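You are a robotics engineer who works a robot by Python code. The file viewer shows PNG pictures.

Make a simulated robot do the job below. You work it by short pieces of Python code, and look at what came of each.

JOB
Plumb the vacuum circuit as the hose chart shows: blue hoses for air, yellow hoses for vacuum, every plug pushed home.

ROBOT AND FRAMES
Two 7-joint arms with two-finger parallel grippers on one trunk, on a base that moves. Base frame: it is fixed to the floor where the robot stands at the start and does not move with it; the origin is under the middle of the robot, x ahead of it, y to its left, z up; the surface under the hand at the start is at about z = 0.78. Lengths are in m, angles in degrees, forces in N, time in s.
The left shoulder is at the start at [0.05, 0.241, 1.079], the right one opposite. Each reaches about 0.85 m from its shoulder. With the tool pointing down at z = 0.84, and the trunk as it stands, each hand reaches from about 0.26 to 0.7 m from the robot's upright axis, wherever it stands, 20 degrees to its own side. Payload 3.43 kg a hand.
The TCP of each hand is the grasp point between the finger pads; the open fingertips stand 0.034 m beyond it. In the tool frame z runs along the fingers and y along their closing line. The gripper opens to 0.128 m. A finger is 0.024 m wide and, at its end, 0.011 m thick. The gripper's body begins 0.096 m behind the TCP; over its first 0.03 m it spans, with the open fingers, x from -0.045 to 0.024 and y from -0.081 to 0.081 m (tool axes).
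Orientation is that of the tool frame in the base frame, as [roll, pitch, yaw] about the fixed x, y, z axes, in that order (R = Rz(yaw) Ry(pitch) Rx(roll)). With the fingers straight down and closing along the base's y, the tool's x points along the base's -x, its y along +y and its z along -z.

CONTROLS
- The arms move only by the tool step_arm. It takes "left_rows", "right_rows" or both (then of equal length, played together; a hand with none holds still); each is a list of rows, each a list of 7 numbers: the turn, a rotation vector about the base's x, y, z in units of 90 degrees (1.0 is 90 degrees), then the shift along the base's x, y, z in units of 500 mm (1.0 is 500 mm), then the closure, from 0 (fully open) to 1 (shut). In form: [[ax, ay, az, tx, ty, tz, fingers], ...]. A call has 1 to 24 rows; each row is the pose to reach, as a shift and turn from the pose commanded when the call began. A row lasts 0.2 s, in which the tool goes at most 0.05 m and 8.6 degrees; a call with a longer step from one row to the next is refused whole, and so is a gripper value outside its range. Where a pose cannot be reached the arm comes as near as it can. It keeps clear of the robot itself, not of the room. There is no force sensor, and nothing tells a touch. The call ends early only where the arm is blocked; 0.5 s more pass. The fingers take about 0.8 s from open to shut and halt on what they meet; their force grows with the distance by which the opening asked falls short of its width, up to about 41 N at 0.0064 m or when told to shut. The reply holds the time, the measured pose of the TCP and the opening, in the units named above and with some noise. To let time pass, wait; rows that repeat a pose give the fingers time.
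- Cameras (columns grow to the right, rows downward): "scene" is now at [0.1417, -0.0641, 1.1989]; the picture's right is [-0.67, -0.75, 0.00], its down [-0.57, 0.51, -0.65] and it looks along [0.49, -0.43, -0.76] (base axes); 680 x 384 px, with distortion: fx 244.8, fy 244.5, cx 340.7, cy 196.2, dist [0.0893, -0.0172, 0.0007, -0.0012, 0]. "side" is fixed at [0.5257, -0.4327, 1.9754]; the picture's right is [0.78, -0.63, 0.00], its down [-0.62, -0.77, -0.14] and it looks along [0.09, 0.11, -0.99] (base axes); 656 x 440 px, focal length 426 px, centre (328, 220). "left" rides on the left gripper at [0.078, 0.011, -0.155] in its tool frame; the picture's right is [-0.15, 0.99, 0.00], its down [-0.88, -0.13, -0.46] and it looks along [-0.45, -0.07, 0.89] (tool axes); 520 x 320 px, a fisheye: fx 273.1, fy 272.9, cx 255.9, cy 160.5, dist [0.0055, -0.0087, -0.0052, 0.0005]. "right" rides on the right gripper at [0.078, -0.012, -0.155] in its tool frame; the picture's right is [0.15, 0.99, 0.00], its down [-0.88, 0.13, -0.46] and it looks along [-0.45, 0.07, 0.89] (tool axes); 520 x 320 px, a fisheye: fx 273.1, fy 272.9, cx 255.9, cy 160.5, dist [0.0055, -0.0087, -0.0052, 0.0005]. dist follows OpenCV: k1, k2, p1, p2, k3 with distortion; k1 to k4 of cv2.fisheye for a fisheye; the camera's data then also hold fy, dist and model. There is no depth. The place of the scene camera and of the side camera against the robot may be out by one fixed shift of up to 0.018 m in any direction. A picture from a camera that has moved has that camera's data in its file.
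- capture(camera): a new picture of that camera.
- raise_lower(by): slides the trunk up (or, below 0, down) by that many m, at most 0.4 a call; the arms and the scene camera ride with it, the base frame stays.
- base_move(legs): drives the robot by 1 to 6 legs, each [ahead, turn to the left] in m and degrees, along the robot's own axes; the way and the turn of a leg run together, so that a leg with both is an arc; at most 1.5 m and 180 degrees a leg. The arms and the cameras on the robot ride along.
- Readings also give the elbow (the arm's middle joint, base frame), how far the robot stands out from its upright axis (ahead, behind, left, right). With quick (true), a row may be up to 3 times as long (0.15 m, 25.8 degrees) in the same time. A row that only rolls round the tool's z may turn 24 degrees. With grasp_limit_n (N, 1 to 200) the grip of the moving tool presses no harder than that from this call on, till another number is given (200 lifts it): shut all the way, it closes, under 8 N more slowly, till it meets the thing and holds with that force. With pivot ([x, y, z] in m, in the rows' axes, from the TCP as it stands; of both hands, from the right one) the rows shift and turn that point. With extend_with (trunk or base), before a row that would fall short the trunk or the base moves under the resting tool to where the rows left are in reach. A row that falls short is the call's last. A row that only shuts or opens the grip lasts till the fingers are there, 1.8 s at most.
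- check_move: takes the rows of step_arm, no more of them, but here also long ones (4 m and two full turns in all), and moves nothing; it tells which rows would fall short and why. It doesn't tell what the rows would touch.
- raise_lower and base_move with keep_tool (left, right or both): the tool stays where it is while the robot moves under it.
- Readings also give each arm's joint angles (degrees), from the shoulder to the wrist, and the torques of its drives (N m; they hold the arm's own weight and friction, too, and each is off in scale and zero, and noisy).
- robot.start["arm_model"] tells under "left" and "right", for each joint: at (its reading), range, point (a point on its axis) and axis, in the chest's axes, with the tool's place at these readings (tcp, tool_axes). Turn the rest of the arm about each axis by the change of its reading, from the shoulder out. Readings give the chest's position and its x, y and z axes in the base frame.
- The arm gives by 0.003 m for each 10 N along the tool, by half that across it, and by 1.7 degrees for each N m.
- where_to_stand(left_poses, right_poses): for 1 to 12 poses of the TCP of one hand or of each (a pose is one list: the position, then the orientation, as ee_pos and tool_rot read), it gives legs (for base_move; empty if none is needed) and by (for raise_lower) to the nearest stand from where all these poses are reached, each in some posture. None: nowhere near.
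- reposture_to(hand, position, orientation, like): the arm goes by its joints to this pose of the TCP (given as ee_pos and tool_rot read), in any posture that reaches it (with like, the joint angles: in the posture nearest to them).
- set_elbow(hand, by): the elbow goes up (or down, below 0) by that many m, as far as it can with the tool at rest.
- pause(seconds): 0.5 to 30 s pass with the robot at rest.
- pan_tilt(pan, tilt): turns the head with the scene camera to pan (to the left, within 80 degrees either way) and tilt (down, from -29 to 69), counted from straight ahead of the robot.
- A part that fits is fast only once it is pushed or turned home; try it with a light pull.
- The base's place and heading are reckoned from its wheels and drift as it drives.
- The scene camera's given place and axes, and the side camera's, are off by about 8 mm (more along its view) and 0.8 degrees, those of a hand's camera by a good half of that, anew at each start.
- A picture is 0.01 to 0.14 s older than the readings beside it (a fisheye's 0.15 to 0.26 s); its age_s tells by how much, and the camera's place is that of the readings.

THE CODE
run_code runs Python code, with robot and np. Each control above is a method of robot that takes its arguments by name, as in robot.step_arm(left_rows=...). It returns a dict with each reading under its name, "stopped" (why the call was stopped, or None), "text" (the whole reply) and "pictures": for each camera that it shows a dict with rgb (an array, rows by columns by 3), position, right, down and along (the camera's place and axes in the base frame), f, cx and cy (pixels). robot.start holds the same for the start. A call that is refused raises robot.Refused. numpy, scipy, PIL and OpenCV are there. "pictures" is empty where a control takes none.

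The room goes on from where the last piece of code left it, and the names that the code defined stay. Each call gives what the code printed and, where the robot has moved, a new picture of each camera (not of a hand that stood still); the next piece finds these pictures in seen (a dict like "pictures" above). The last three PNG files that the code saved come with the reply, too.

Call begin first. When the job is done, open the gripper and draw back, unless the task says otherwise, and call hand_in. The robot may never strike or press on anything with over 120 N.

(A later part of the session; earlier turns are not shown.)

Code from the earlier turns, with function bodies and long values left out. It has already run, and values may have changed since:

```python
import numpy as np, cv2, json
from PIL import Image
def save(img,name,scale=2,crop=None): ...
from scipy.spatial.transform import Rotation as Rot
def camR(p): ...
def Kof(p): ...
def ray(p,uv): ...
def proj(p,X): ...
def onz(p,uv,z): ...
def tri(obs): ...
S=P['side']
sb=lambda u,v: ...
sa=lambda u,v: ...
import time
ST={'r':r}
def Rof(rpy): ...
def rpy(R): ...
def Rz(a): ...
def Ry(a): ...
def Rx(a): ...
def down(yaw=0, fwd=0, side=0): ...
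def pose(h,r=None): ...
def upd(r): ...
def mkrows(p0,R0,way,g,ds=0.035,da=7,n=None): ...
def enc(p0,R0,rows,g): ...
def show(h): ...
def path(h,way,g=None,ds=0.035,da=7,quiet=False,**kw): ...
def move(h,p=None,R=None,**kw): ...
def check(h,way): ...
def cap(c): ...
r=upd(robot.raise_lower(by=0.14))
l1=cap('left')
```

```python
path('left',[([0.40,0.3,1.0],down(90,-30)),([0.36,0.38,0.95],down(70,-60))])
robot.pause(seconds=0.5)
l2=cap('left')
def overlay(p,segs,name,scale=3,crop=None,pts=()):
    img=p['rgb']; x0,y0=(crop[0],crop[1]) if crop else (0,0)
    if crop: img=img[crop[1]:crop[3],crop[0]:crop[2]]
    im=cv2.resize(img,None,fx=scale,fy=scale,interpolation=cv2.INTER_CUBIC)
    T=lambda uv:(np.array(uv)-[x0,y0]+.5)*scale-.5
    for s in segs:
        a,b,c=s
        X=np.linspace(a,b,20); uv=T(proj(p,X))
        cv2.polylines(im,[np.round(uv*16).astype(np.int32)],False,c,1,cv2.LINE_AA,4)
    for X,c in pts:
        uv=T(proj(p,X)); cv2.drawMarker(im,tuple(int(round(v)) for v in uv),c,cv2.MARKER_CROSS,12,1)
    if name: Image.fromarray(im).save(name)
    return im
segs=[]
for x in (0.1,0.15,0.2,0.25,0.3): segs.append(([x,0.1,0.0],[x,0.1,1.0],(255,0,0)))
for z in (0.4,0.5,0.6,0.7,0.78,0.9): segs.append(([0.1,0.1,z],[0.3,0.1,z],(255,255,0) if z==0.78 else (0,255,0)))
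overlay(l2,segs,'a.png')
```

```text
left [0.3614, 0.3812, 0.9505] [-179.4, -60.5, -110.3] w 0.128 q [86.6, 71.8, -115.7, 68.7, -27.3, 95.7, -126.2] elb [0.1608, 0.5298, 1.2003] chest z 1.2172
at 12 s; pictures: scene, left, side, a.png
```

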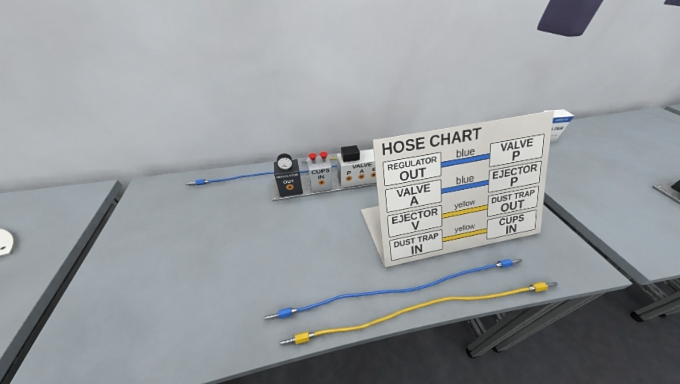

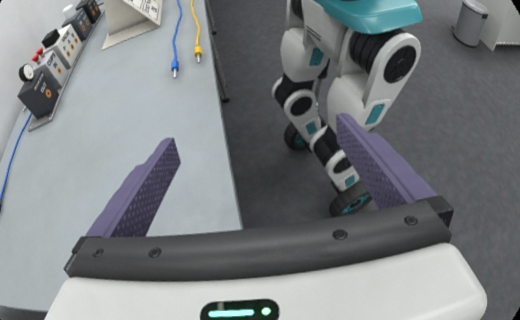

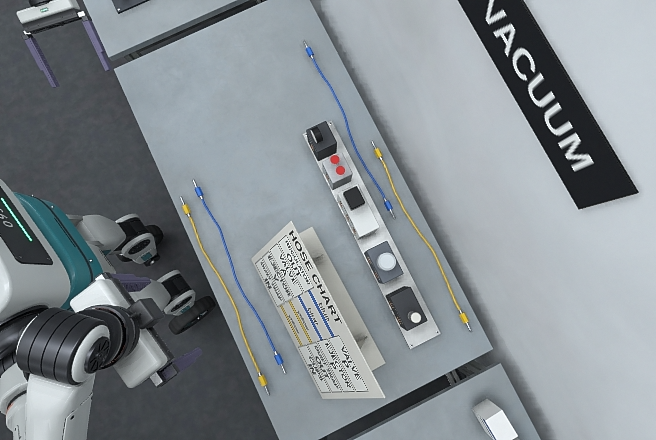

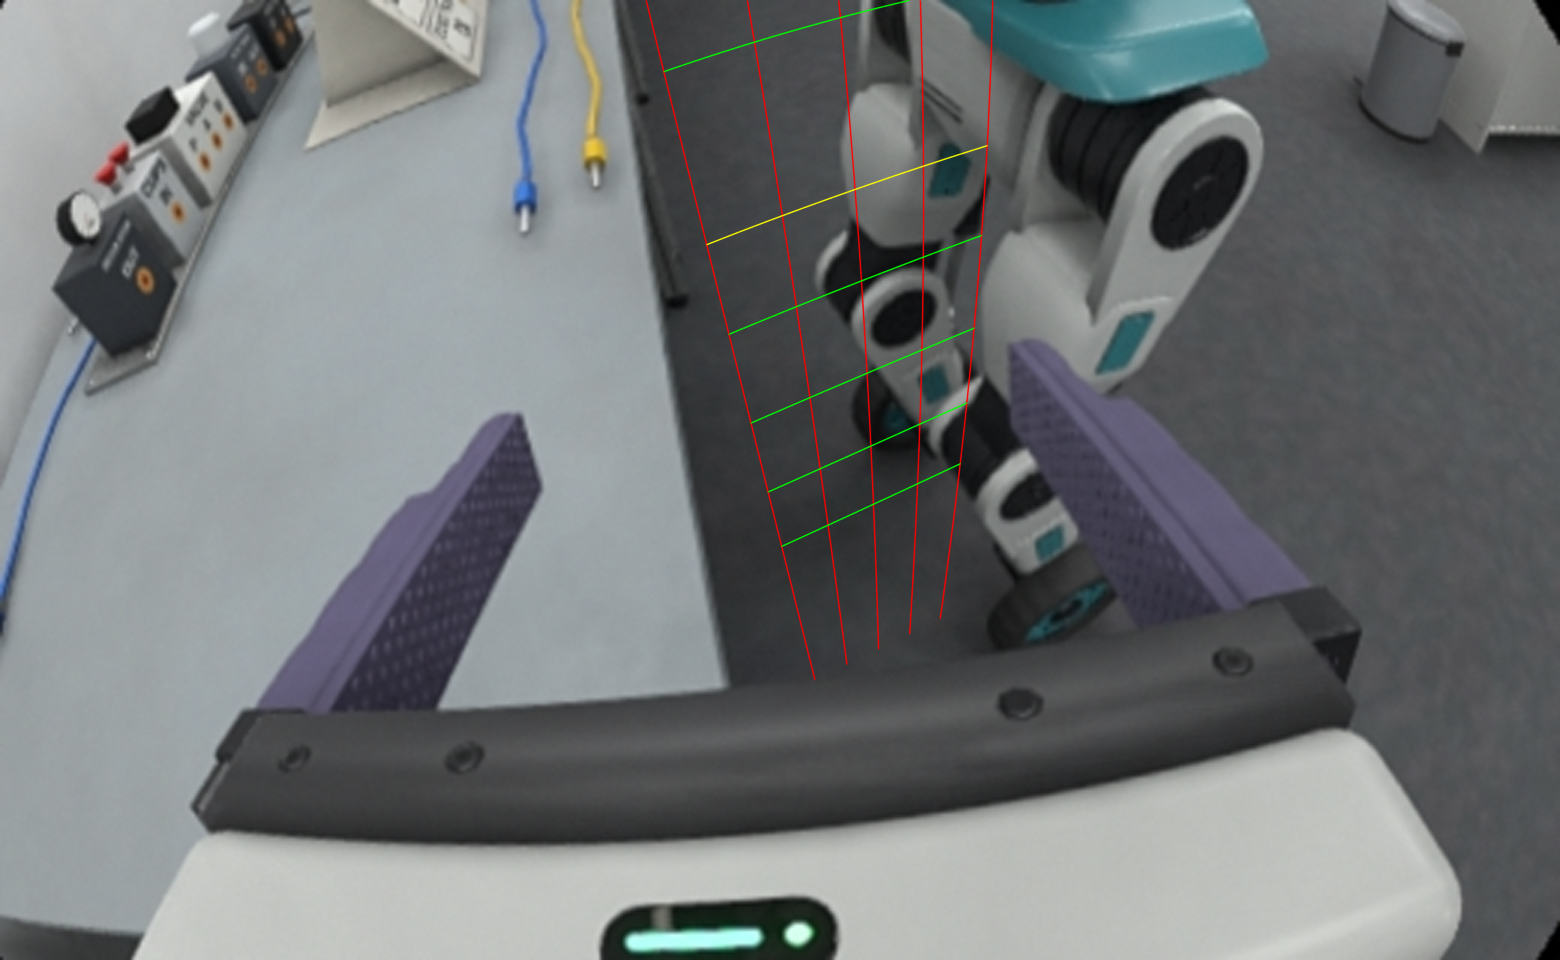

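```python
s3=lambda u,v:((u+.5)/3-.5,(v+.5)/3-.5)
for z in (0.7,0.75,0.8,0.85,0.9,0.95):
    print(z,onz(l1,s3(1390,50),z),onz(l1,s3(1300,30),z),onz(l1,s3(1155,120),z))
print(tri([(l1,s3(1430,245)),(l2,s3(1110,98))]))
print('rail BL',tri([(l1,s3(98,43)),(l2,s3(86,390))]))
print('rail FL',tri([(l1,s3(198,15)),(l2,s3(157,358))]))
print('table edge',onz(l1,s3(840,668),0.78),onz(l1,s3(920,0),0.78),onz(l2,s3(725,685),0.78),onz(l2,s3(615,0),0.78))
save(l2['rgb'],'a.png',8,(0,0,180,140))
```

```text
0.7 [-0.0501  0.0472  0.7   ] [0.0386 0.0405 0.7   ] [0.1619 0.1061 0.7   ]
0.75 [-0.0048  0.0496  0.75  ] [0.0751 0.0436 0.75  ] [0.1862 0.1027 0.75  ]
0.8 [0.0406 0.052  0.8   ] [0.1117 0.0466 0.8   ] [0.2105 0.0993 0.8   ]
0.85 [0.0859 0.0544 0.85  ] [0.1482 0.0497 0.85  ] [0.2348 0.0958 0.85  ]
0.9 [0.1312 0.0568 0.9   ] [0.1847 0.0528 0.9   ] [0.2591 0.0924 0.9   ]
0.95 [0.1766 0.0592 0.95  ] [0.2213 0.0558 0.95  ] [0.2835 0.0889 0.95  ]
(array([0.0505, 0.1609, 0.8419]), [array([-2.2, -0.7]), array([ 1.6, -1.5])])
rail BL (array([ 0.8035, -0.0827,  0.7847]), [array([ 0.6, -0.4]), array([-0.5,  0.1])])
rail FL (array([ 0.7163, -0.0642,  0.7828]), [array([ 1.1, -0.6]), array([-0.8,  0.1])])
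table edge [0.412  0.4321 0.78  ] [0.3243 0.031  0.78  ] [0.3906 0.3538 0.78  ] [ 0.2403 -0.3242  0.78  ]
at 12 s; pictures: a.png
```

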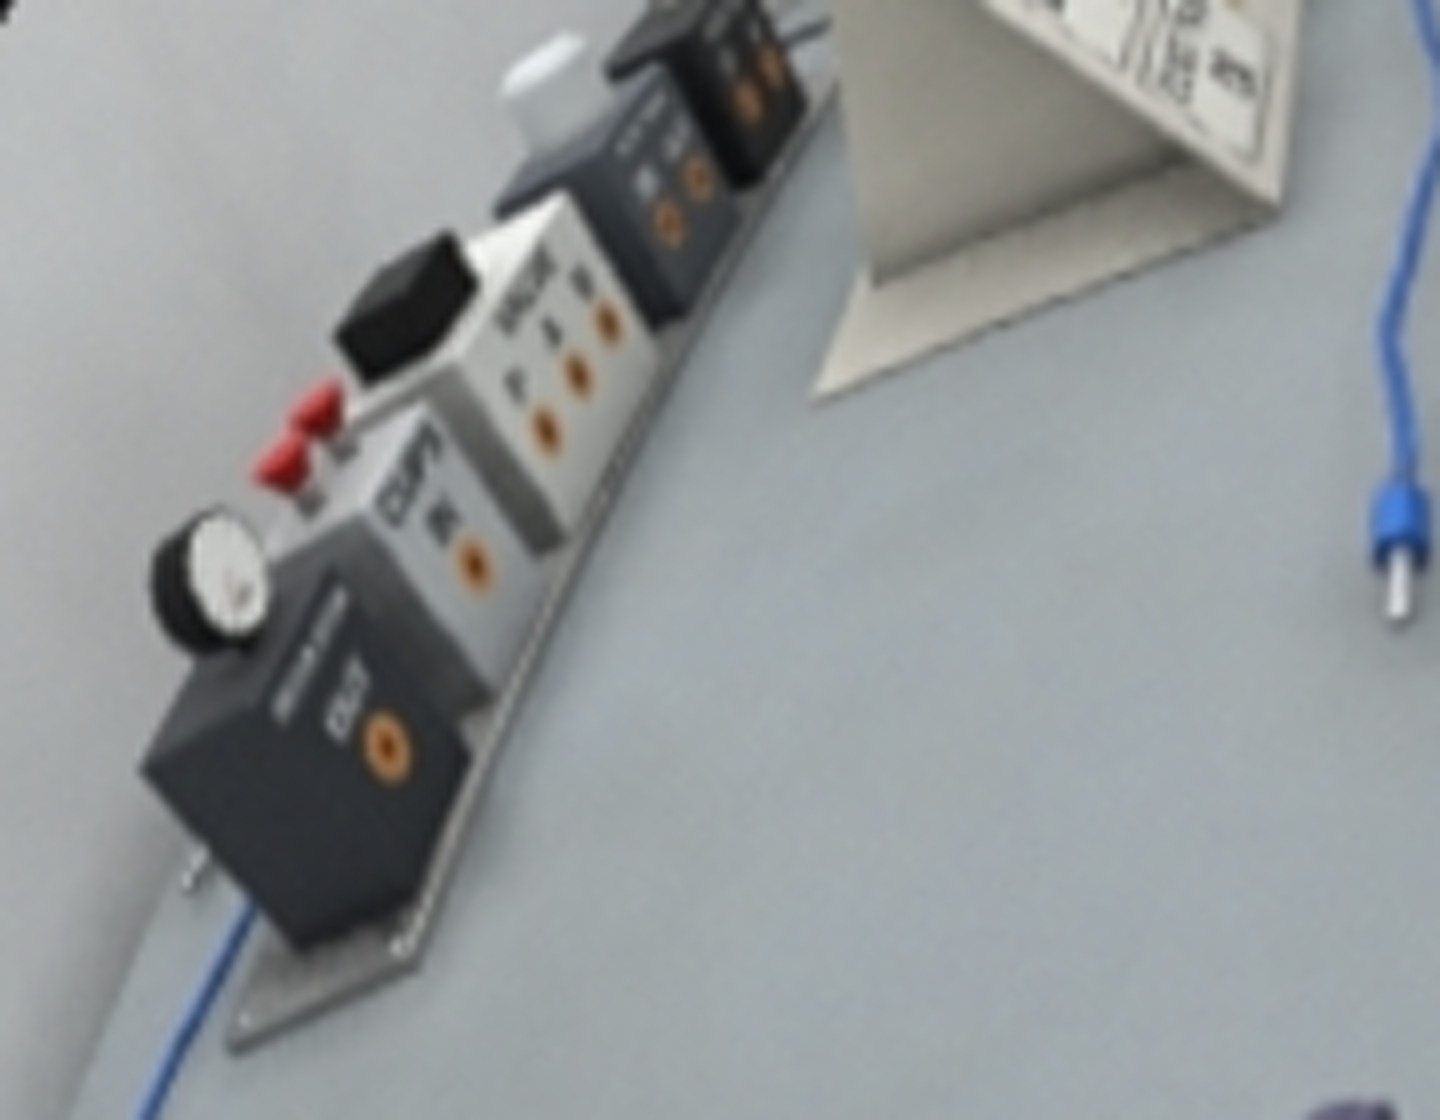

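```python
path('left',[([0.42,0.3,1.05],down(45,-20)),([0.45,0.2,1.15],down(-12,20)),([0.55,0.1,1.15],down(-12,35))])
robot.pan_tilt(pan=-25,tilt=15)
l3=cap('left'); c3=cap('scene')
save(c3['rgb'],'a.png',2);save(l3['rgb'],'b.png',3)
```

```text
left [0.5485, 0.0986, 1.1511] [-180.0, 35.1, 168.4] w 0.128 q [117.4, 34.1, -100.5, 105.0, -97.5, 71.3, -117.8] elb [0.29, 0.3978, 1.34] chest z 1.219
at 18 s; pictures: scene, left, side, a.png, b.png
```

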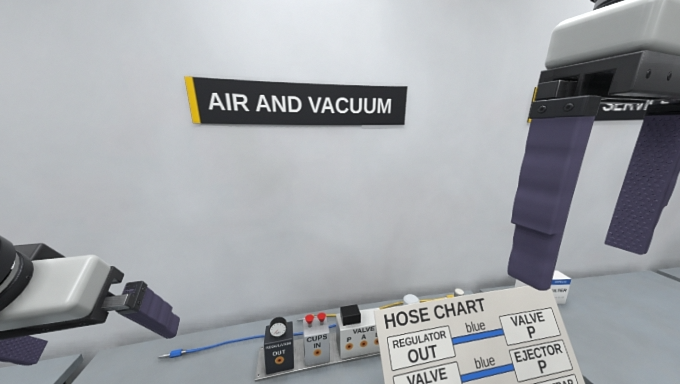

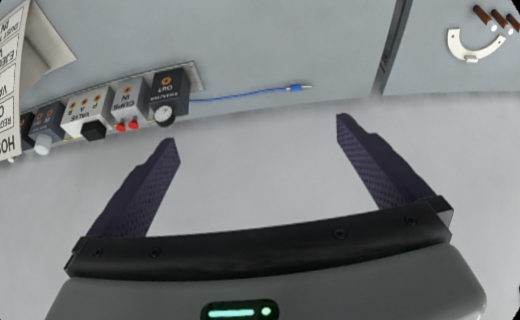

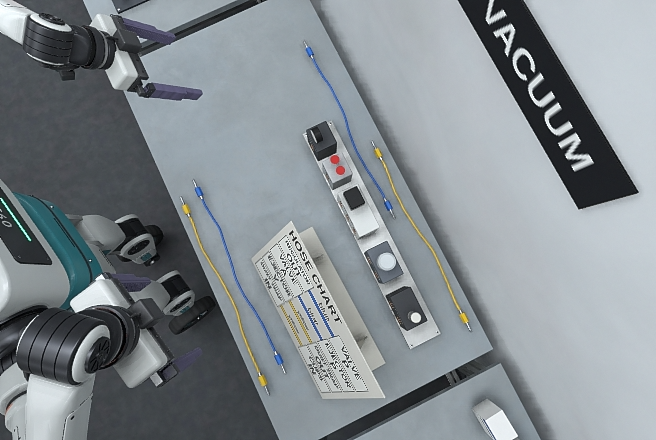

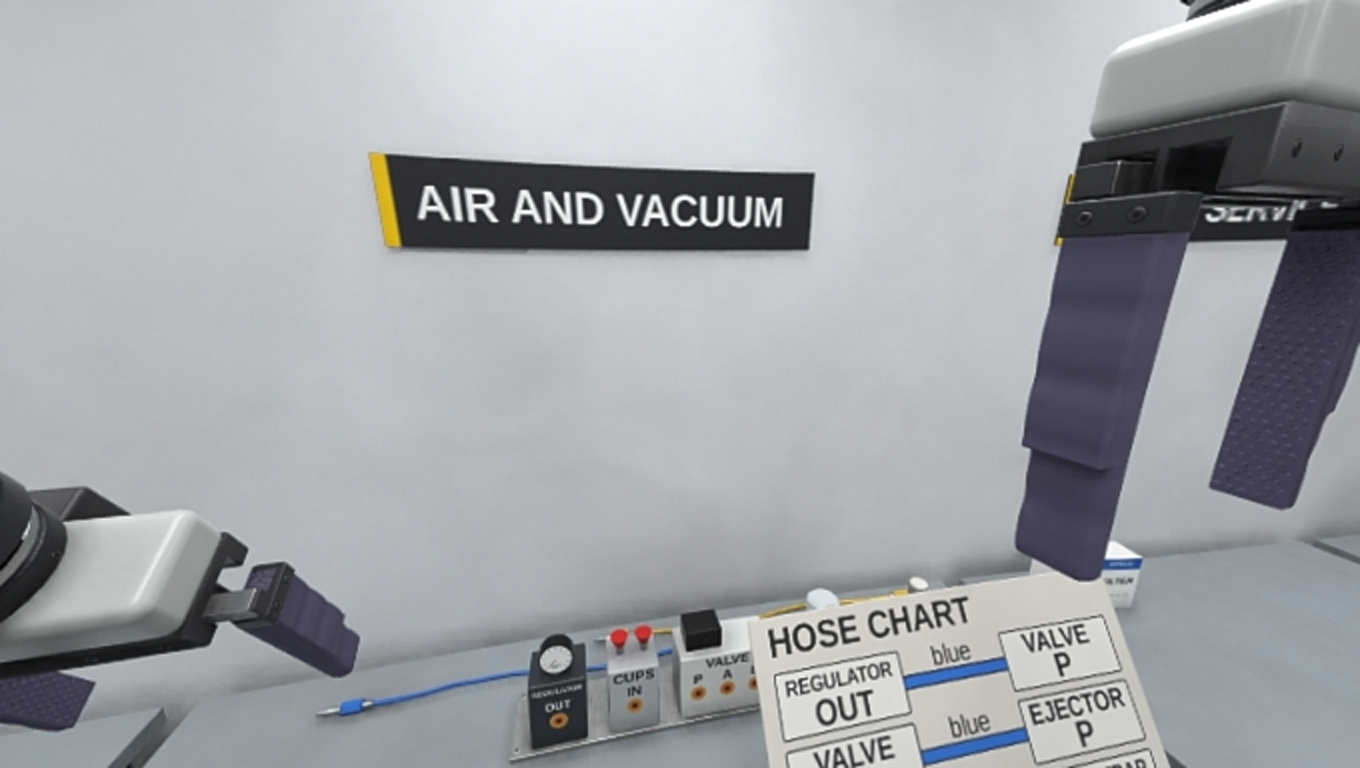

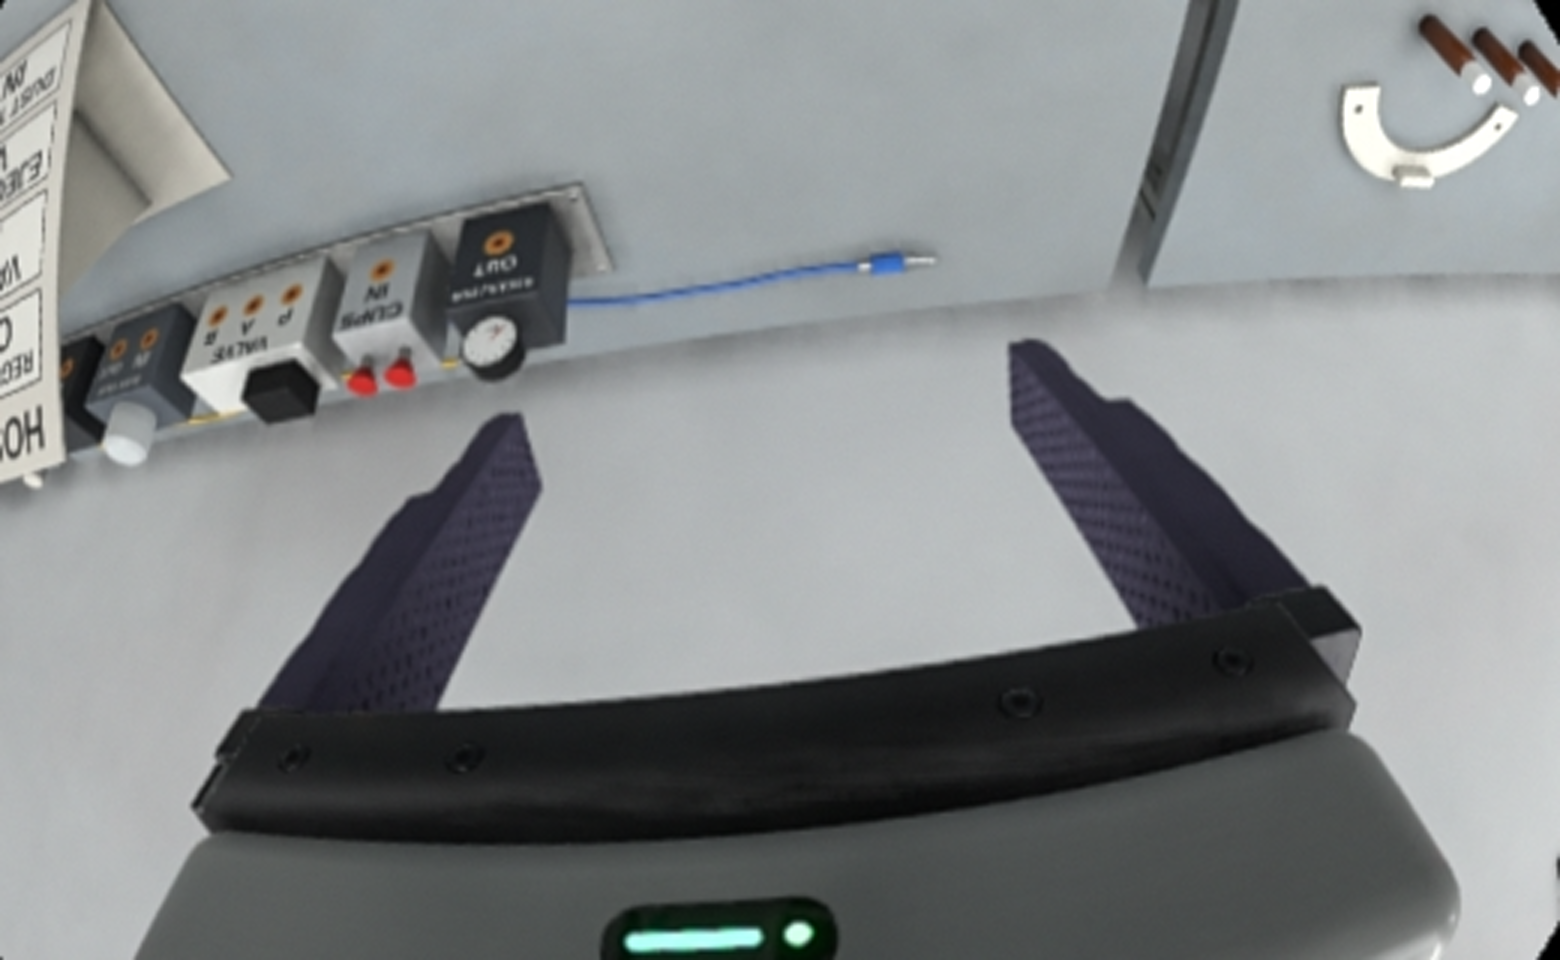

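```python
TH=-12.4
def tb(X): return np.array(X)@Rz(TH)      # base -> bench (u,v,z)
def bt(U): return np.array(U)@Rz(TH).T
s2=lambda u,v:((u+.5)/2-.5,(v+.5)/2-.5)
def T3(n,obs):
    X,e=tri(obs); print(n,tb(X),e); return X
T3('sign BR',[(c3,s2(808,249)),(S,(579,209))])
T3('sign TR',[(c3,s2(815,173)),(S,(638,192))])
s8=lambda u,v:((u+.5)/8-.5,(v+.5)/8-.5)
for n,a,b in [('reg',(387,745),(498,243)),('cups',(474,566),(381,270)),('vP',(545,429),(291,294)),('vA',(578,373),(253,305)),('vB',(608,323),(217,316)),('dIN',(667,222),(149,339)),('dOUT',(699,177),(118,349)),('ej1',(748,101),(66,368)),
  ('chart BL back',(812,402),(231,177)),('rail FL',(417,965),(581,183)),('rail BL',(230,1050),(612,270)),('gauge',(228,575),(487,341)),('dust top',(545,65),(125,447)),('gusset',(873,288),(149,205))]:
    T3(n,[(l2,s8(*a)),(l3,s3(*b))])
T3('blue far L',[(l1,s3(91,358)),(l3,s3(888,263))])
print(tb(onz(l3,s3(1148,287),0.78)),tb(onz(l1,s3(125,630),0.78)),tb(onz(l1,s3(840,668),0.78)),tb(onz(l1,s3(920,0),0.78)))
```

```text
sign BR [ 0.9379 -0.3789  1.4257] [array([-1.5, -0.2]), array([-0. ,  3.6])]
sign TR [ 0.9366 -0.379   1.5339] [array([-1.9, -0.3]), array([-0. ,  5.4])]
reg [0.7282 0.026  0.8186] [array([-1.3,  0.3]), array([-1. , -1.3])]
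cups [ 0.7298 -0.0699  0.817 ] [array([-1. ,  0.2]), array([-0.8, -1.1])]
vP [ 0.7284 -0.1526  0.8186] [array([-1. ,  0.2]), array([-0.8, -1. ])]
vA [ 0.7281 -0.1923  0.8184] [array([-1. ,  0.3]), array([-0.9, -1. ])]
vB [ 0.7298 -0.2344  0.8169] [array([-0.9,  0.2]), array([-0.8, -0.9])]
dIN [ 0.7297 -0.3199  0.818 ] [array([-0.9,  0.3]), array([-0.8, -0.9])]
dOUT [ 0.7292 -0.365   0.817 ] [array([-1. ,  0.3]), array([-0.9, -0.9])]
ej1 [ 0.7303 -0.451   0.8164] [array([-0.8,  0.3]), array([-0.8, -0.7])]
chart BL back [ 0.6345 -0.1683  0.7742] [array([-1.1,  0.4]), array([-1. , -1.1])]
rail FL [0.7247 0.0851 0.7761] [array([-1.4,  0.3]), array([-1. , -1.4])]
rail BL [0.8187 0.0834 0.7763] [array([-1.3,  0.3]), array([-0.9, -1.3])]
gauge [0.7388 0.0241 0.8981] [array([-1.2,  0.2]), array([-0.9, -1.3])]
dust top [ 0.7545 -0.3361  0.9084] [array([-1.1,  0.2]), array([-1. , -1.1])]
gusset [ 0.631  -0.2586  0.7714] [array([-1. ,  0.3]), array([-0.9, -0.9])]
blue far L [0.8264 0.2996 0.8039] [array([-1.3,  0.4]), array([-0.2, -1.3])]
[0.921  0.5529 0.78  ] [0.906  0.5514 0.78  ] [0.3096 0.5105 0.78  ] [0.3101 0.0999 0.78  ]
at 18 s; pictures: none, as the robot has not moved
```

```python
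from scipy.optimize import least_squares
AM=robot.start['arm_model']
def fk(h,q):
    m=AM[h];R=np.eye(3);t=np.zeros(3);pts=[]
    for i in range(7):
        pt=np.array(m['point'][i]);ax=np.array(m['axis'][i]);ax=ax/np.linalg.norm(ax)
        pts.append(R@pt+t)
        Ri=Rot.from_rotvec(ax*np.radians(q[i]-m['at'][i])).as_matrix()
        t=R@(pt-Ri@pt)+t;R=R@Ri
    return R@np.array(m['tcp'])+t,R@np.array(m['tool_axes']).T,np.array(pts)
r=ST['r'];p,R,pts=fk('left',r['left_joint angles']);print(p+r['chest position'],rpy(R),r['left_ee_pos'],r['left_tool_rot'])
def ik(h,U,RU,stand,q0=None,tries=6,margin=3):
    # U,RU in bench axes; stand=(u,v,heading rel. bench,chest z)
    Rb=Rz(stand[2]);c=np.array([stand[0],stand[1],stand[3]])
    pd=Rb.T@(np.array(U)-c);Rd=Rb.T@RU
    rg=np.array(AM[h]['range']);lo,hi=rg[:,0]+margin,rg[:,1]-margin
    rng=np.random.default_rng(0);out=[]
    for k in range(tries):
        qs=np.clip(q0,lo+1,hi-1) if (q0 is not None and k==0) else rng.uniform(lo,hi)
        def f(q):
            p,R,pts=fk(h,q);return np.r_[(p-pd)*100,Rot.from_matrix(R@Rd.T).as_rotvec()*30,(pts[3][2]-0.2)*0.05]
        s=least_squares(f,qs,bounds=(lo,hi),max_nfev=60)
        e=np.linalg.norm(s.fun[:6])
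        if e<0.05:
            pts=fk(h,s.x)[2]@Rb.T+c; out.append((np.round(s.x),np.round(pts[3],2)))
    return out
st=(0.14,-0.22,0,1.22)
t0=time.time()
for h,U,RU in [('left',(0.71,0.026,0.85),down(0)),('left',(0.71,-0.19,0.85),down(0)),('right',(0.71,-0.32,0.85),down(180)),('right',(0.71,-0.5,0.85),down(180)),('right',(0.71,-0.19,0.85),down(180)),('right',(0.55,0.0,0.816),down(90)),
   ('left',(0.39,0.068,0.816),down(90)),('left',(0.335,0.04,0.816),down(90)),('right',(0.39,-0.44,0.816),down(90)),('right',(0.33,-0.47,0.816),down(90))]:
    o=ik(h,U,RU,st,tries=5);print(h,U,rpy(RU).round());[print('    ',*x) for x in o[:3]]
print(time.time()-t0)
```

```text
[0.5476 0.0988 1.1507] [179.8972  35.0485 168.1757] [0.5485, 0.0986, 1.1511] [-180.0, 35.1, 168.4]
left (0.71, 0.026, 0.85) [180.   0. 180.]
     [ 101.   21. -144.   65.  127.  -53.   26.] [0.48 0.12 1.26]
     [ 101.  -19.  144.   65. -128.  -52.  -27.] [ 0.48 -0.07  1.26]
     [ 101.  -19.  144.   65. -128.  -52.  -27.] [ 0.48 -0.07  1.26]
left (0.71, -0.19, 0.85) [180.   0. 180.]
     [  91.   -4. -129.   46.  120.  -63.   43.] [ 0.5  -0.02  1.21]
right (0.71, -0.32, 0.85) [180.   0.  -0.]
     [  98.    2. -142.   57.  -49.   55.   37.] [ 0.5  -0.46  1.25]
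right (0.71, -0.5, 0.85) [180.   0.  -0.]
     [ 101.   24. -144.   64.  -53.   53.   22.] [ 0.48 -0.58  1.26]
     [ 100.  -15.  144.   64. -128.  -52.  150.] [ 0.49 -0.39  1.26]
right (0.71, -0.19, 0.85) [180.   0.  -0.]
     [  85.  -16. -130.   28.  -57.   69.   40.] [ 0.48 -0.36  1.18]
right (0.55, 0.0, 0.816) [180.   0. -90.]
left (0.39, 0.068, 0.816) [180.   0. -90.]
     [  99.   68. -144.  136. -125.   57.  -13.] [0.32 0.3  1.22]
     [ -17.   39.   -7.  136. -144.  106.  -57.] [0.14 0.22 0.98]
left (0.335, 0.04, 0.816) [180.   0. -90.]
right (0.39, -0.44, 0.816) [180.   0. -90.]
     [  52.   62.  -92.  137. -129.   80.  169.] [ 0.32 -0.72  1.12]
     [  22.   58.  -60.  137. -134.   92.  159.] [ 0.27 -0.71  1.06]
right (0.33, -0.47, 0.816) [180.   0. -90.]
4.972904205322266
at 18 s; pictures: none, as the robot has not moved
```

```python
def dn(yaw=0,fwd=0,side=0): return Rz(TH)@down(yaw,fwd,side)
def look(h,wait=0.5):
    r=upd(robot.pause(seconds=wait)); p=cap(h); p=dict(p); p['tcp'],p['R']=pose(h); p['hand']=h; p['base']=tuple(r['robot x, y, heading']); p['w']=r[h+'_gripper_width']; return p
robot.pan_tilt(pan=-12,tilt=50)
path('left',[(bt([0.42,0.15,1.05]),dn(45,10)),(bt([0.37,0.07,0.9]),dn(90,0)),(bt([0.37,0.07,0.835]),dn(90,0))])
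l4=look('left')
save(l4['rgb'],'a.png',5,(150,30,390,220))
```

```text
left [0.3748, -0.0101, 0.8352] [-179.8, 0.5, -102.8] w 0.128 q [90.1, 5.9, -117.4, 96.5, -93.5, 63.1, -11.4] elb [0.3612, 0.2532, 1.2109] chest z 1.2183
at 24 s; pictures: scene, left, side, a.png
```

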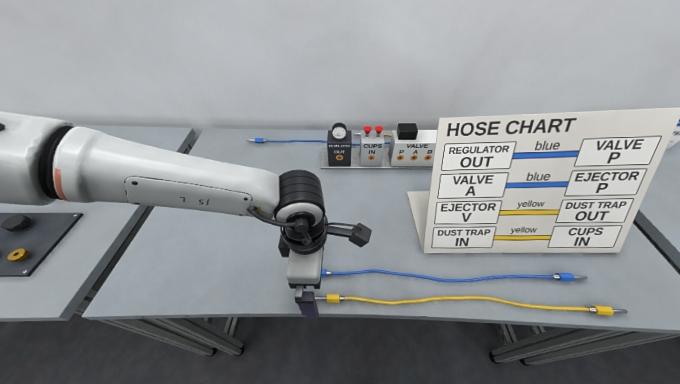

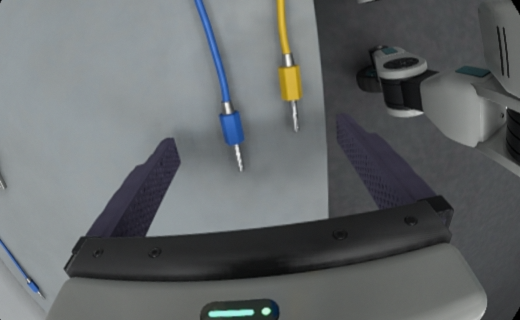

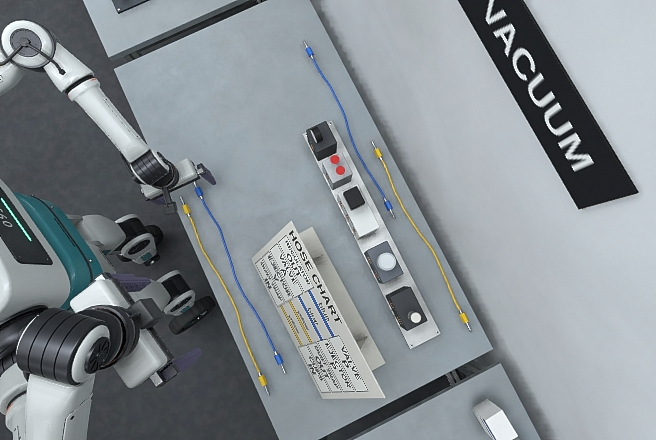

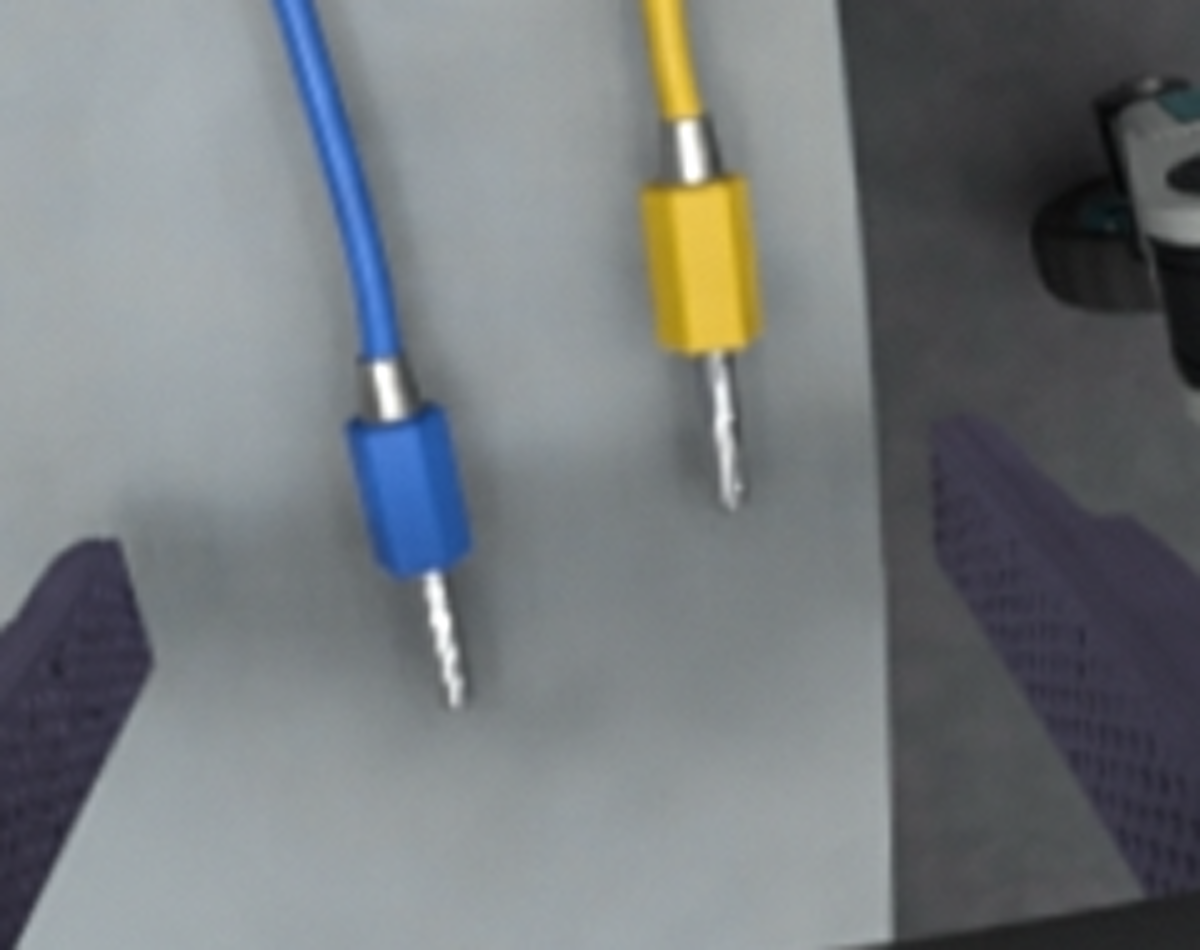

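```python
s5=lambda u,v:((u+.5)/5-.5+150,(v+.5)/5-.5+30)
for n,uv in [('tip',(457,708)),('bodyfront',(432,570)),('bodyrear',(396,415)),('ferr',(380,360)),('cl',(360,490)),('cr',(457,475)),('ytip',(732,510)),('ybf',(712,350)),('ybr',(695,183)),('yferr',(683,120))]:
    print(n,tb(onz(l4,s5(*uv),0.787)))
VL=[l4]
c=np.array([0.36,0.05,0.787])
def aim(c,R,d,h='left'): # put point c at distance d along fingers beyond TCP
    return np.array(c)-R[:,2]*d
for yaw,fwd,side,d in [(90,-20,0,0.09),(90,20,0,0.09),(130,0,0,0.1),(45,0,0,0.07),(0,0,0,0.07),(0,25,0,0.12),(0,-15,0,0.12),(45,0,-20,0.12),(90,0,0,0.2)]:
    R=dn(yaw,fwd,side); r=move('left',aim(bt(c),R,d),R,quiet=True)
    v=look('left'); VL.append(v)
    print(yaw,fwd,side,(v['position']-v['tcp'])@v['R'],Rot.from_matrix(v['R'].T@camR(v)).as_rotvec(degrees=True))
Image.fromarray(np.vstack([np.hstack([v['rgb'] for v in VL[1+3*i:4+3*i]]) for i in range(3)])).save('a.png')
```

```text
tip [0.3853 0.1039 0.787 ]
bodyfront [0.3847 0.0779 0.787 ]
bodyrear [0.3855 0.0512 0.787 ]
ferr [0.3862 0.042  0.787 ]
cl [0.3935 0.0625 0.787 ]
cr [0.3779 0.0624 0.787 ]
ytip [0.3356 0.0748 0.787 ]
ybf [0.336  0.0481 0.787 ]
ybr [0.3355 0.0222 0.787 ]
yferr [0.3361 0.0126 0.787 ]
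90 -20 0 [ 0.0782  0.0114 -0.1529] [-20.0484 -23.2488  96.4689]
90 20 0 [ 0.0787  0.0114 -0.1545] [-20.1664 -23.1901  96.2912]
130 0 0 [ 0.0776  0.0113 -0.154 ] [-20.1163 -23.1291  96.3315]
45 0 0 [ 0.0767  0.0114 -0.1542] [-20.0548 -23.2074  96.3803]
0 0 0 [ 0.078   0.0118 -0.154 ] [-20.037  -23.2886  96.3608]
0 25 0 [ 0.0793  0.0128 -0.1538] [-19.9408 -23.367   96.314 ]
0 -15 0 [ 0.0773  0.0099 -0.1549] [-20.0429 -23.3314  96.3174]
45 0 -20 [ 0.079   0.0107 -0.1546] [-20.0735 -23.1577  96.4516]
90 0 0 [ 0.0779  0.0123 -0.1533] [-20.1563 -23.2685  96.4827]
at 44 s; pictures: scene, left, side, a.png
```

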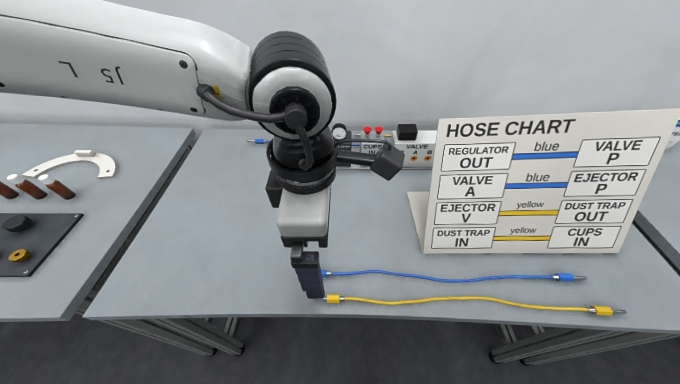

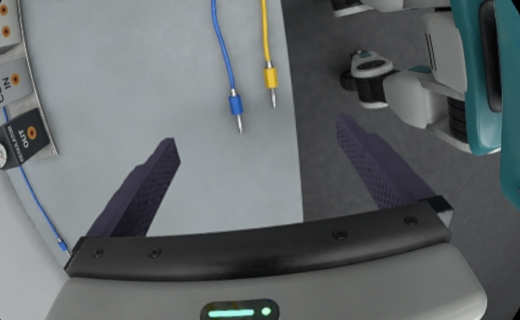

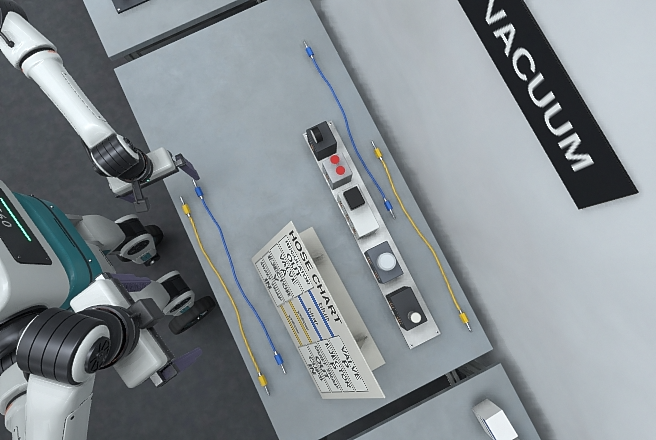

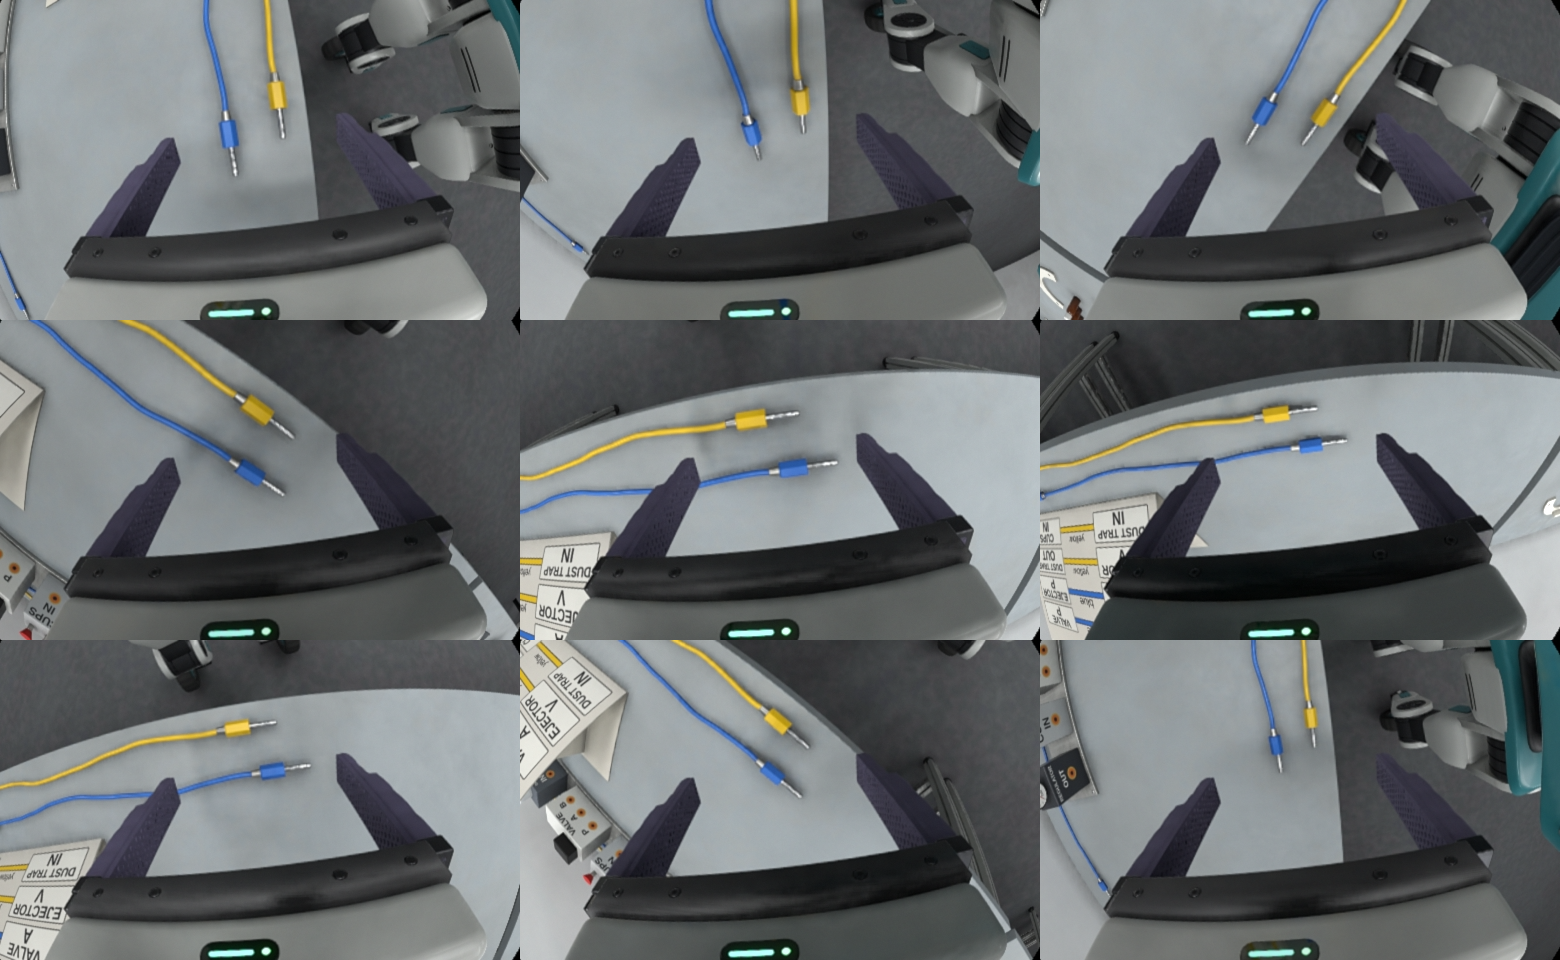

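```python
def cmask(rgb,kind):
    a=rgb.astype(float);r,g,b=a[...,0],a[...,1],a[...,2]
    if kind=='blue': s=(b-r)/(b+r+20)/0.38
    elif kind=='yellow': s=np.where(g>0.66*r,(np.minimum(r,g)-b)/(g+b+20)/0.42,0)
    elif kind=='orange': s=np.where(g<0.75*r,(r-b)/(r+b+20)/0.36,0)
    return s
def blob(p,uv,kind,rad=25,up=4,thr=0.5,full=False):
    u,v=int(round(uv[0])),int(round(uv[1]));H,W=p['rgb'].shape[:2]
    x0,y0,x1,y1=max(0,u-rad),max(0,v-rad),min(W,u+rad+1),min(H,v+rad+1)
    if x1-x0<rad or y1-y0<rad: return None
    im=cv2.resize(p['rgb'][y0:y1,x0:x1],None,fx=up,fy=up,interpolation=cv2.INTER_CUBIC)
    m=(cmask(im,kind)>thr).astype(np.uint8)
    if kind!='orange': m=cv2.morphologyEx(m,cv2.MORPH_OPEN,np.ones((5,5),np.uint8))
    cs,_=cv2.findContours(m,cv2.RETR_EXTERNAL,cv2.CHAIN_APPROX_NONE)
    best=None
    for c in cs:
        if kind=='orange': c=cv2.convexHull(c)
        M=cv2.moments(c)
        if M['m00']<12*up*up: continue
        q=(np.array([M['m10'],M['m01']])/M['m00']+.5)/up-.5+[x0,y0]
        d=np.linalg.norm(q-uv)
        x,y,w,h=cv2.boundingRect(c)
        if x==0 or y==0 or x+w>=m.shape[1] or y+h>=m.shape[0]: continue
        if best is None or d<best[0]: best=(d,q,M['m00']/up/up,(c.reshape(-1,2)+.5)/up-.5+[x0,y0])
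    if best is None: return None
    return best if full else best[1]
F0={'b':(bt([0.3855,0.0645,0.787]),'blue'),'y':(bt([0.336,0.035,0.787]),'yellow'),
    'reg':(bt([0.728,0.026,0.82]),'orange'),'cups':(bt([0.728,-0.07,0.82]),'orange'),'vP':(bt([0.728,-0.153,0.82]),'orange'),'vA':(bt([0.728,-0.193,0.82]),'orange'),'vB':(bt([0.728,-0.234,0.82]),'orange'),
    'dI':(bt([0.728,-0.32,0.82]),'orange'),'dO':(bt([0.728,-0.365,0.82]),'orange'),'e1':(bt([0.728,-0.451,0.82]),'orange')}
def collect(views,F,maxd=7):
    obs=[]
    for i,v in enumerate(views):
        for n,(X,k) in F.items():
            if (X-v['position'])@v['along']<0.05: continue
            uv=proj(v,X)
            if not(6<uv[0]<v['rgb'].shape[1]-6 and 6<uv[1]<v['rgb'].shape[0]-6): continue
            b=blob(v,uv,k,rad=30 if k!='orange' else 22,full=True)
            if b is not None and b[0]<maxd: obs.append((i,n,b[1]))
    return obs
def corr(p,x):
    q=dict(p);R=camR(p);q['position']=p['position']+R@x[:3];R2=R@Rot.from_rotvec(x[3:6]).as_matrix()
    q['right'],q['down'],q['along']=R2.T;return q
def BA(views,obs,F,x0=np.zeros(6),fix=False):
    names=[n for n in F if sum(o[1]==n for o in obs)>=2];obs=[o for o in obs if o[1] in names]
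    def f(z):
        x=x0 if fix else z[:6]
        vs=[corr(v,x) for v in views];X=z[6:].reshape(-1,3)
        return np.r_[np.concatenate([proj(vs[i],X[names.index(n)])-uv for i,n,uv in obs]),z[:3]/0.004*0.3,z[3:6]/0.008*0.3]
    s=least_squares(f,np.r_[x0,np.concatenate([F[n][0] for n in names])],loss='soft_l1',f_scale=0.5,x_scale=0.001)
    res=s.fun[:-6].reshape(-1,2);cov=np.linalg.inv(s.jac.T@s.jac)*np.mean(res**2)
    print('rms',np.sqrt(np.mean(res**2)),'n',len(obs),'x mm',s.x[:3]*1000,'deg',np.degrees(s.x[3:6]),'sd',np.sqrt(np.diag(cov))[:3]*1000,np.degrees(np.sqrt(np.diag(cov))[3:6]))
    return s.x[:6],dict(zip(names,s.x[6:].reshape(-1,3))),[(o[0],o[1],r) for o,r in zip(obs,res)]
VLall=VL+[l2,l3]
obs=collect(VLall,F0)
xL,XX,res=BA(VLall,obs,F0)
for n in XX: print(n,tb(XX[n]))
print([(i,n,r.round(1).tolist()) for i,n,r in res if np.abs(r).max()>0.5])
```

```text
rms 0.5524060708118961 n 30 x mm [  0.1232   0.7735 -11.8456] deg [-0.2195  0.1323  0.0785] sd [1.1367 0.9445 2.1705] [0.1902 0.2302 0.1509]
b [0.3865 0.0636 0.7884]
y [0.3346 0.0328 0.788 ]
reg [0.7279 0.0284 0.8222]
cups [ 0.7217 -0.066   0.8281]
vP [ 0.7235 -0.1501  0.8269]
[(0, 'b', [-1.0, -0.1]), (0, 'y', [-1.0, -0.0]), (1, 'b', [0.8, 0.4]), (1, 'y', [0.9, 0.7]), (4, 'b', [-0.5, -0.9]), (4, 'y', [-0.5, -0.9]), (6, 'b', [-0.4, 0.6]), (6, 'y', [-0.4, 0.7]), (7, 'b', [0.2, -0.9]), (7, 'y', [0.5, -0.9]), (8, 'b', [0.3, 0.9]), (8, 'y', [0.0, 1.1]), (8, 'cups', [1.5, 1.5]), (9, 'b', [-0.5, -0.2]), (9, 'y', [-0.5, -0.2]), (11, 'reg', [0.6, -0.1]), (11, 'cups', [-0.7, -0.1])]
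at 44 s; pictures: none, as the robot has not moved
```

```python
for i in range(5):
    r=upd(robot.pause(seconds=0.5)); v=cap('left')
    print(r['left_ee_pos'],r['left_tool_rot'],v['position'],v['along'],blob(v,proj(v,F0['b'][0]),'blue'),r['left_joint angles'],r['chest position'])
for i in range(4):
    r=upd(robot.step_arm(left_rows=[[0,0,0,0,0,0,0]])); v=cap('left')
    print(r['left_ee_pos'],r['left_tool_rot'],v['position'],v['along'],blob(v,proj(v,F0['b'][0]),'blue'),r['left_joint angles'],r['chest position'], list(r['pictures']))
T_t={'left':np.mean([(v['position']-v['tcp'])@v['R'] for v in VL],0)}
T_R={'left':Rot.from_matrix([v['R'].T@camR(v) for v in VL]).mean().as_matrix()}
def fromee(v):
    q=dict(v);h=v['hand'];q['position']=v['tcp']+v['R']@T_t[h];q['right'],q['down'],q['along']=(v['R']@T_R[h]).T;return q
V2=[fromee(v) for v in VL]
x2,XX2,res=BA(V2,collect(V2,F0),F0)
print([(i,n,r.round(1).tolist()) for i,n,r in res if np.abs(r).max()>0.5])
```

```text
[0.3616, -0.0276, 0.9862] [179.7, -0.2, -102.2] [ 0.3339 -0.1008  1.1398] [ 0.1554  0.4257 -0.8915] [235.6304 104.6545] [104.9, 7.9, -104.3, 102.6, -77.4, 75.1, -11.1] [0.0004, 0.0016, 1.2194]
[0.3616, -0.0276, 0.9862] [179.7, -0.2, -102.2] [ 0.334  -0.1008  1.1398] [ 0.1554  0.4257 -0.8915] [235.612  104.6349] [104.9, 7.9, -104.3, 102.6, -77.4, 75.1, -11.1] [0.0004, 0.0016, 1.2194]
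[0.3616, -0.0276, 0.9862] [179.7, -0.2, -102.2] [ 0.3339 -0.1008  1.1398] [ 0.1554  0.4257 -0.8915] [235.634 104.639] [104.9, 7.9, -104.3, 102.6, -77.4, 75.1, -11.1] [0.0004, 0.0016, 1.2194]
[0.3616, -0.0277, 0.9862] [179.7, -0.2, -102.2] [ 0.3339 -0.1008  1.1398] [ 0.1555  0.4257 -0.8915] [235.6452 104.6484] [104.9, 7.9, -104.3, 102.6, -77.4, 75.1, -11.1] [0.0004, 0.0016, 1.2194]
[0.3616, -0.0277, 0.9862] [179.7, -0.2, -102.2] [ 0.3339 -0.1008  1.1398] [ 0.1555  0.4257 -0.8915] [235.6639 104.6617] [104.9, 7.9, -104.3, 102.6, -77.4, 75.1, -11.1] [0.0004, 0.0016, 1.2194]
[0.3616, -0.0277, 0.9862] [179.7, -0.2, -102.2] [ 0.3339 -0.1008  1.1398] [ 0.1555  0.4257 -0.8915] [235.6553 104.6651] [104.9, 7.9, -104.3, 102.6, -77.4, 75.1, -11.1] [0.0004, 0.0016, 1.2194] []
[0.3616, -0.0276, 0.9862] [179.7, -0.2, -102.2] [ 0.3339 -0.1008  1.1398] [ 0.1555  0.4257 -0.8915] [235.6483 104.6388] [104.9, 7.9, -104.3, 102.6, -77.4, 75.1, -11.1] [0.0004, 0.0016, 1.2194] []
[0.3616, -0.0276, 0.9862] [179.7, -0.2, -102.2] [ 0.3339 -0.1008  1.1398] [ 0.1555  0.4257 -0.8915] [235.6488 104.6245] [104.9, 7.9, -104.3, 102.6, -77.4, 75.1, -11.1] [0.0004, 0.0016, 1.2194] []
[0.3616, -0.0276, 0.9862] [179.7, -0.2, -102.2] [ 0.3339 -0.1008  1.1398] [ 0.1555  0.4257 -0.8915] [235.609  104.6494] [104.9, 7.9, -104.3, 102.6, -77.4, 75.1, -11.1] [0.0004, 0.0016, 1.2194] []
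rms 0.41213560226895274 n 25 x mm [  2.9186   1.8813 -14.6869] deg [-0.2476 -0.6044  0.9766] sd [1.0912 0.834  3.52  ] [0.1796 0.2896 0.6195]
[(0, 'y', [0.4, 0.5]), (4, 'y', [-0.7, 0.5]), (5, 'b', [0.7, -0.2]), (5, 'y', [0.6, -0.2]), (6, 'b', [0.2, -0.7]), (7, 'b', [-0.9, 0.1]), (7, 'y', [-0.9, 0.0]), (8, 'b', [-0.5, 0.2]), (8, 'y', [-1.1, 0.3]), (8, 'cups', [0.5, 0.4]), (9, 'cups', [0.1, -0.6])]
at 48 s; pictures: scene, side
```

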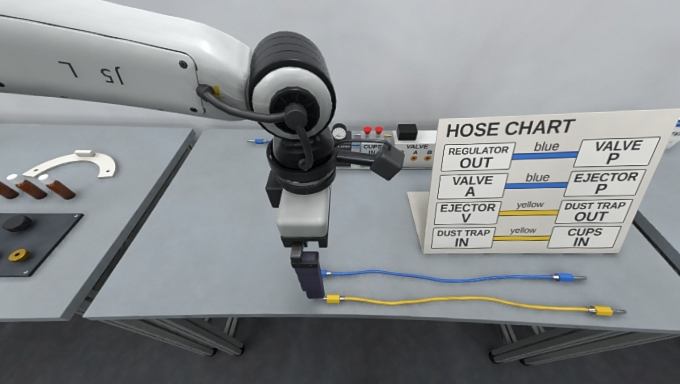

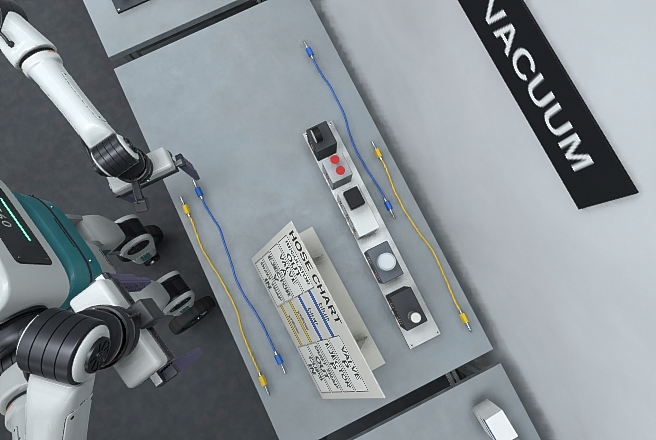

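```python
def toolcam(v,h,x):
    q=dict(v);q['position']=T_t[h].copy();q['right'],q['down'],q['along']=T_R[h].T;return corr(q,x)
v=l3
ims=[]
for x,c in [(np.zeros(6),(255,0,0)),(xL,(0,255,0))]:
    q=toolcam(v,'left',x)
    segs=[]
    for s in (-1,1):
        y=s*0.064
        segs+=[([0.012,y,0.034],[-0.012,y,0.034],c),([0.012,y,0.034],[0.012,y,-0.02],c),([-0.012,y,0.034],[-0.012,y,-0.02],c),([0.012,y,0.034],[0.012,y+s*0.011,0.034],c)]
    ims.append(overlay(q,segs,None,5,(120,100,400,200)))
Image.fromarray(np.vstack(ims)).save('a.png')
```

```text
at 48 s; pictures: a.png
```

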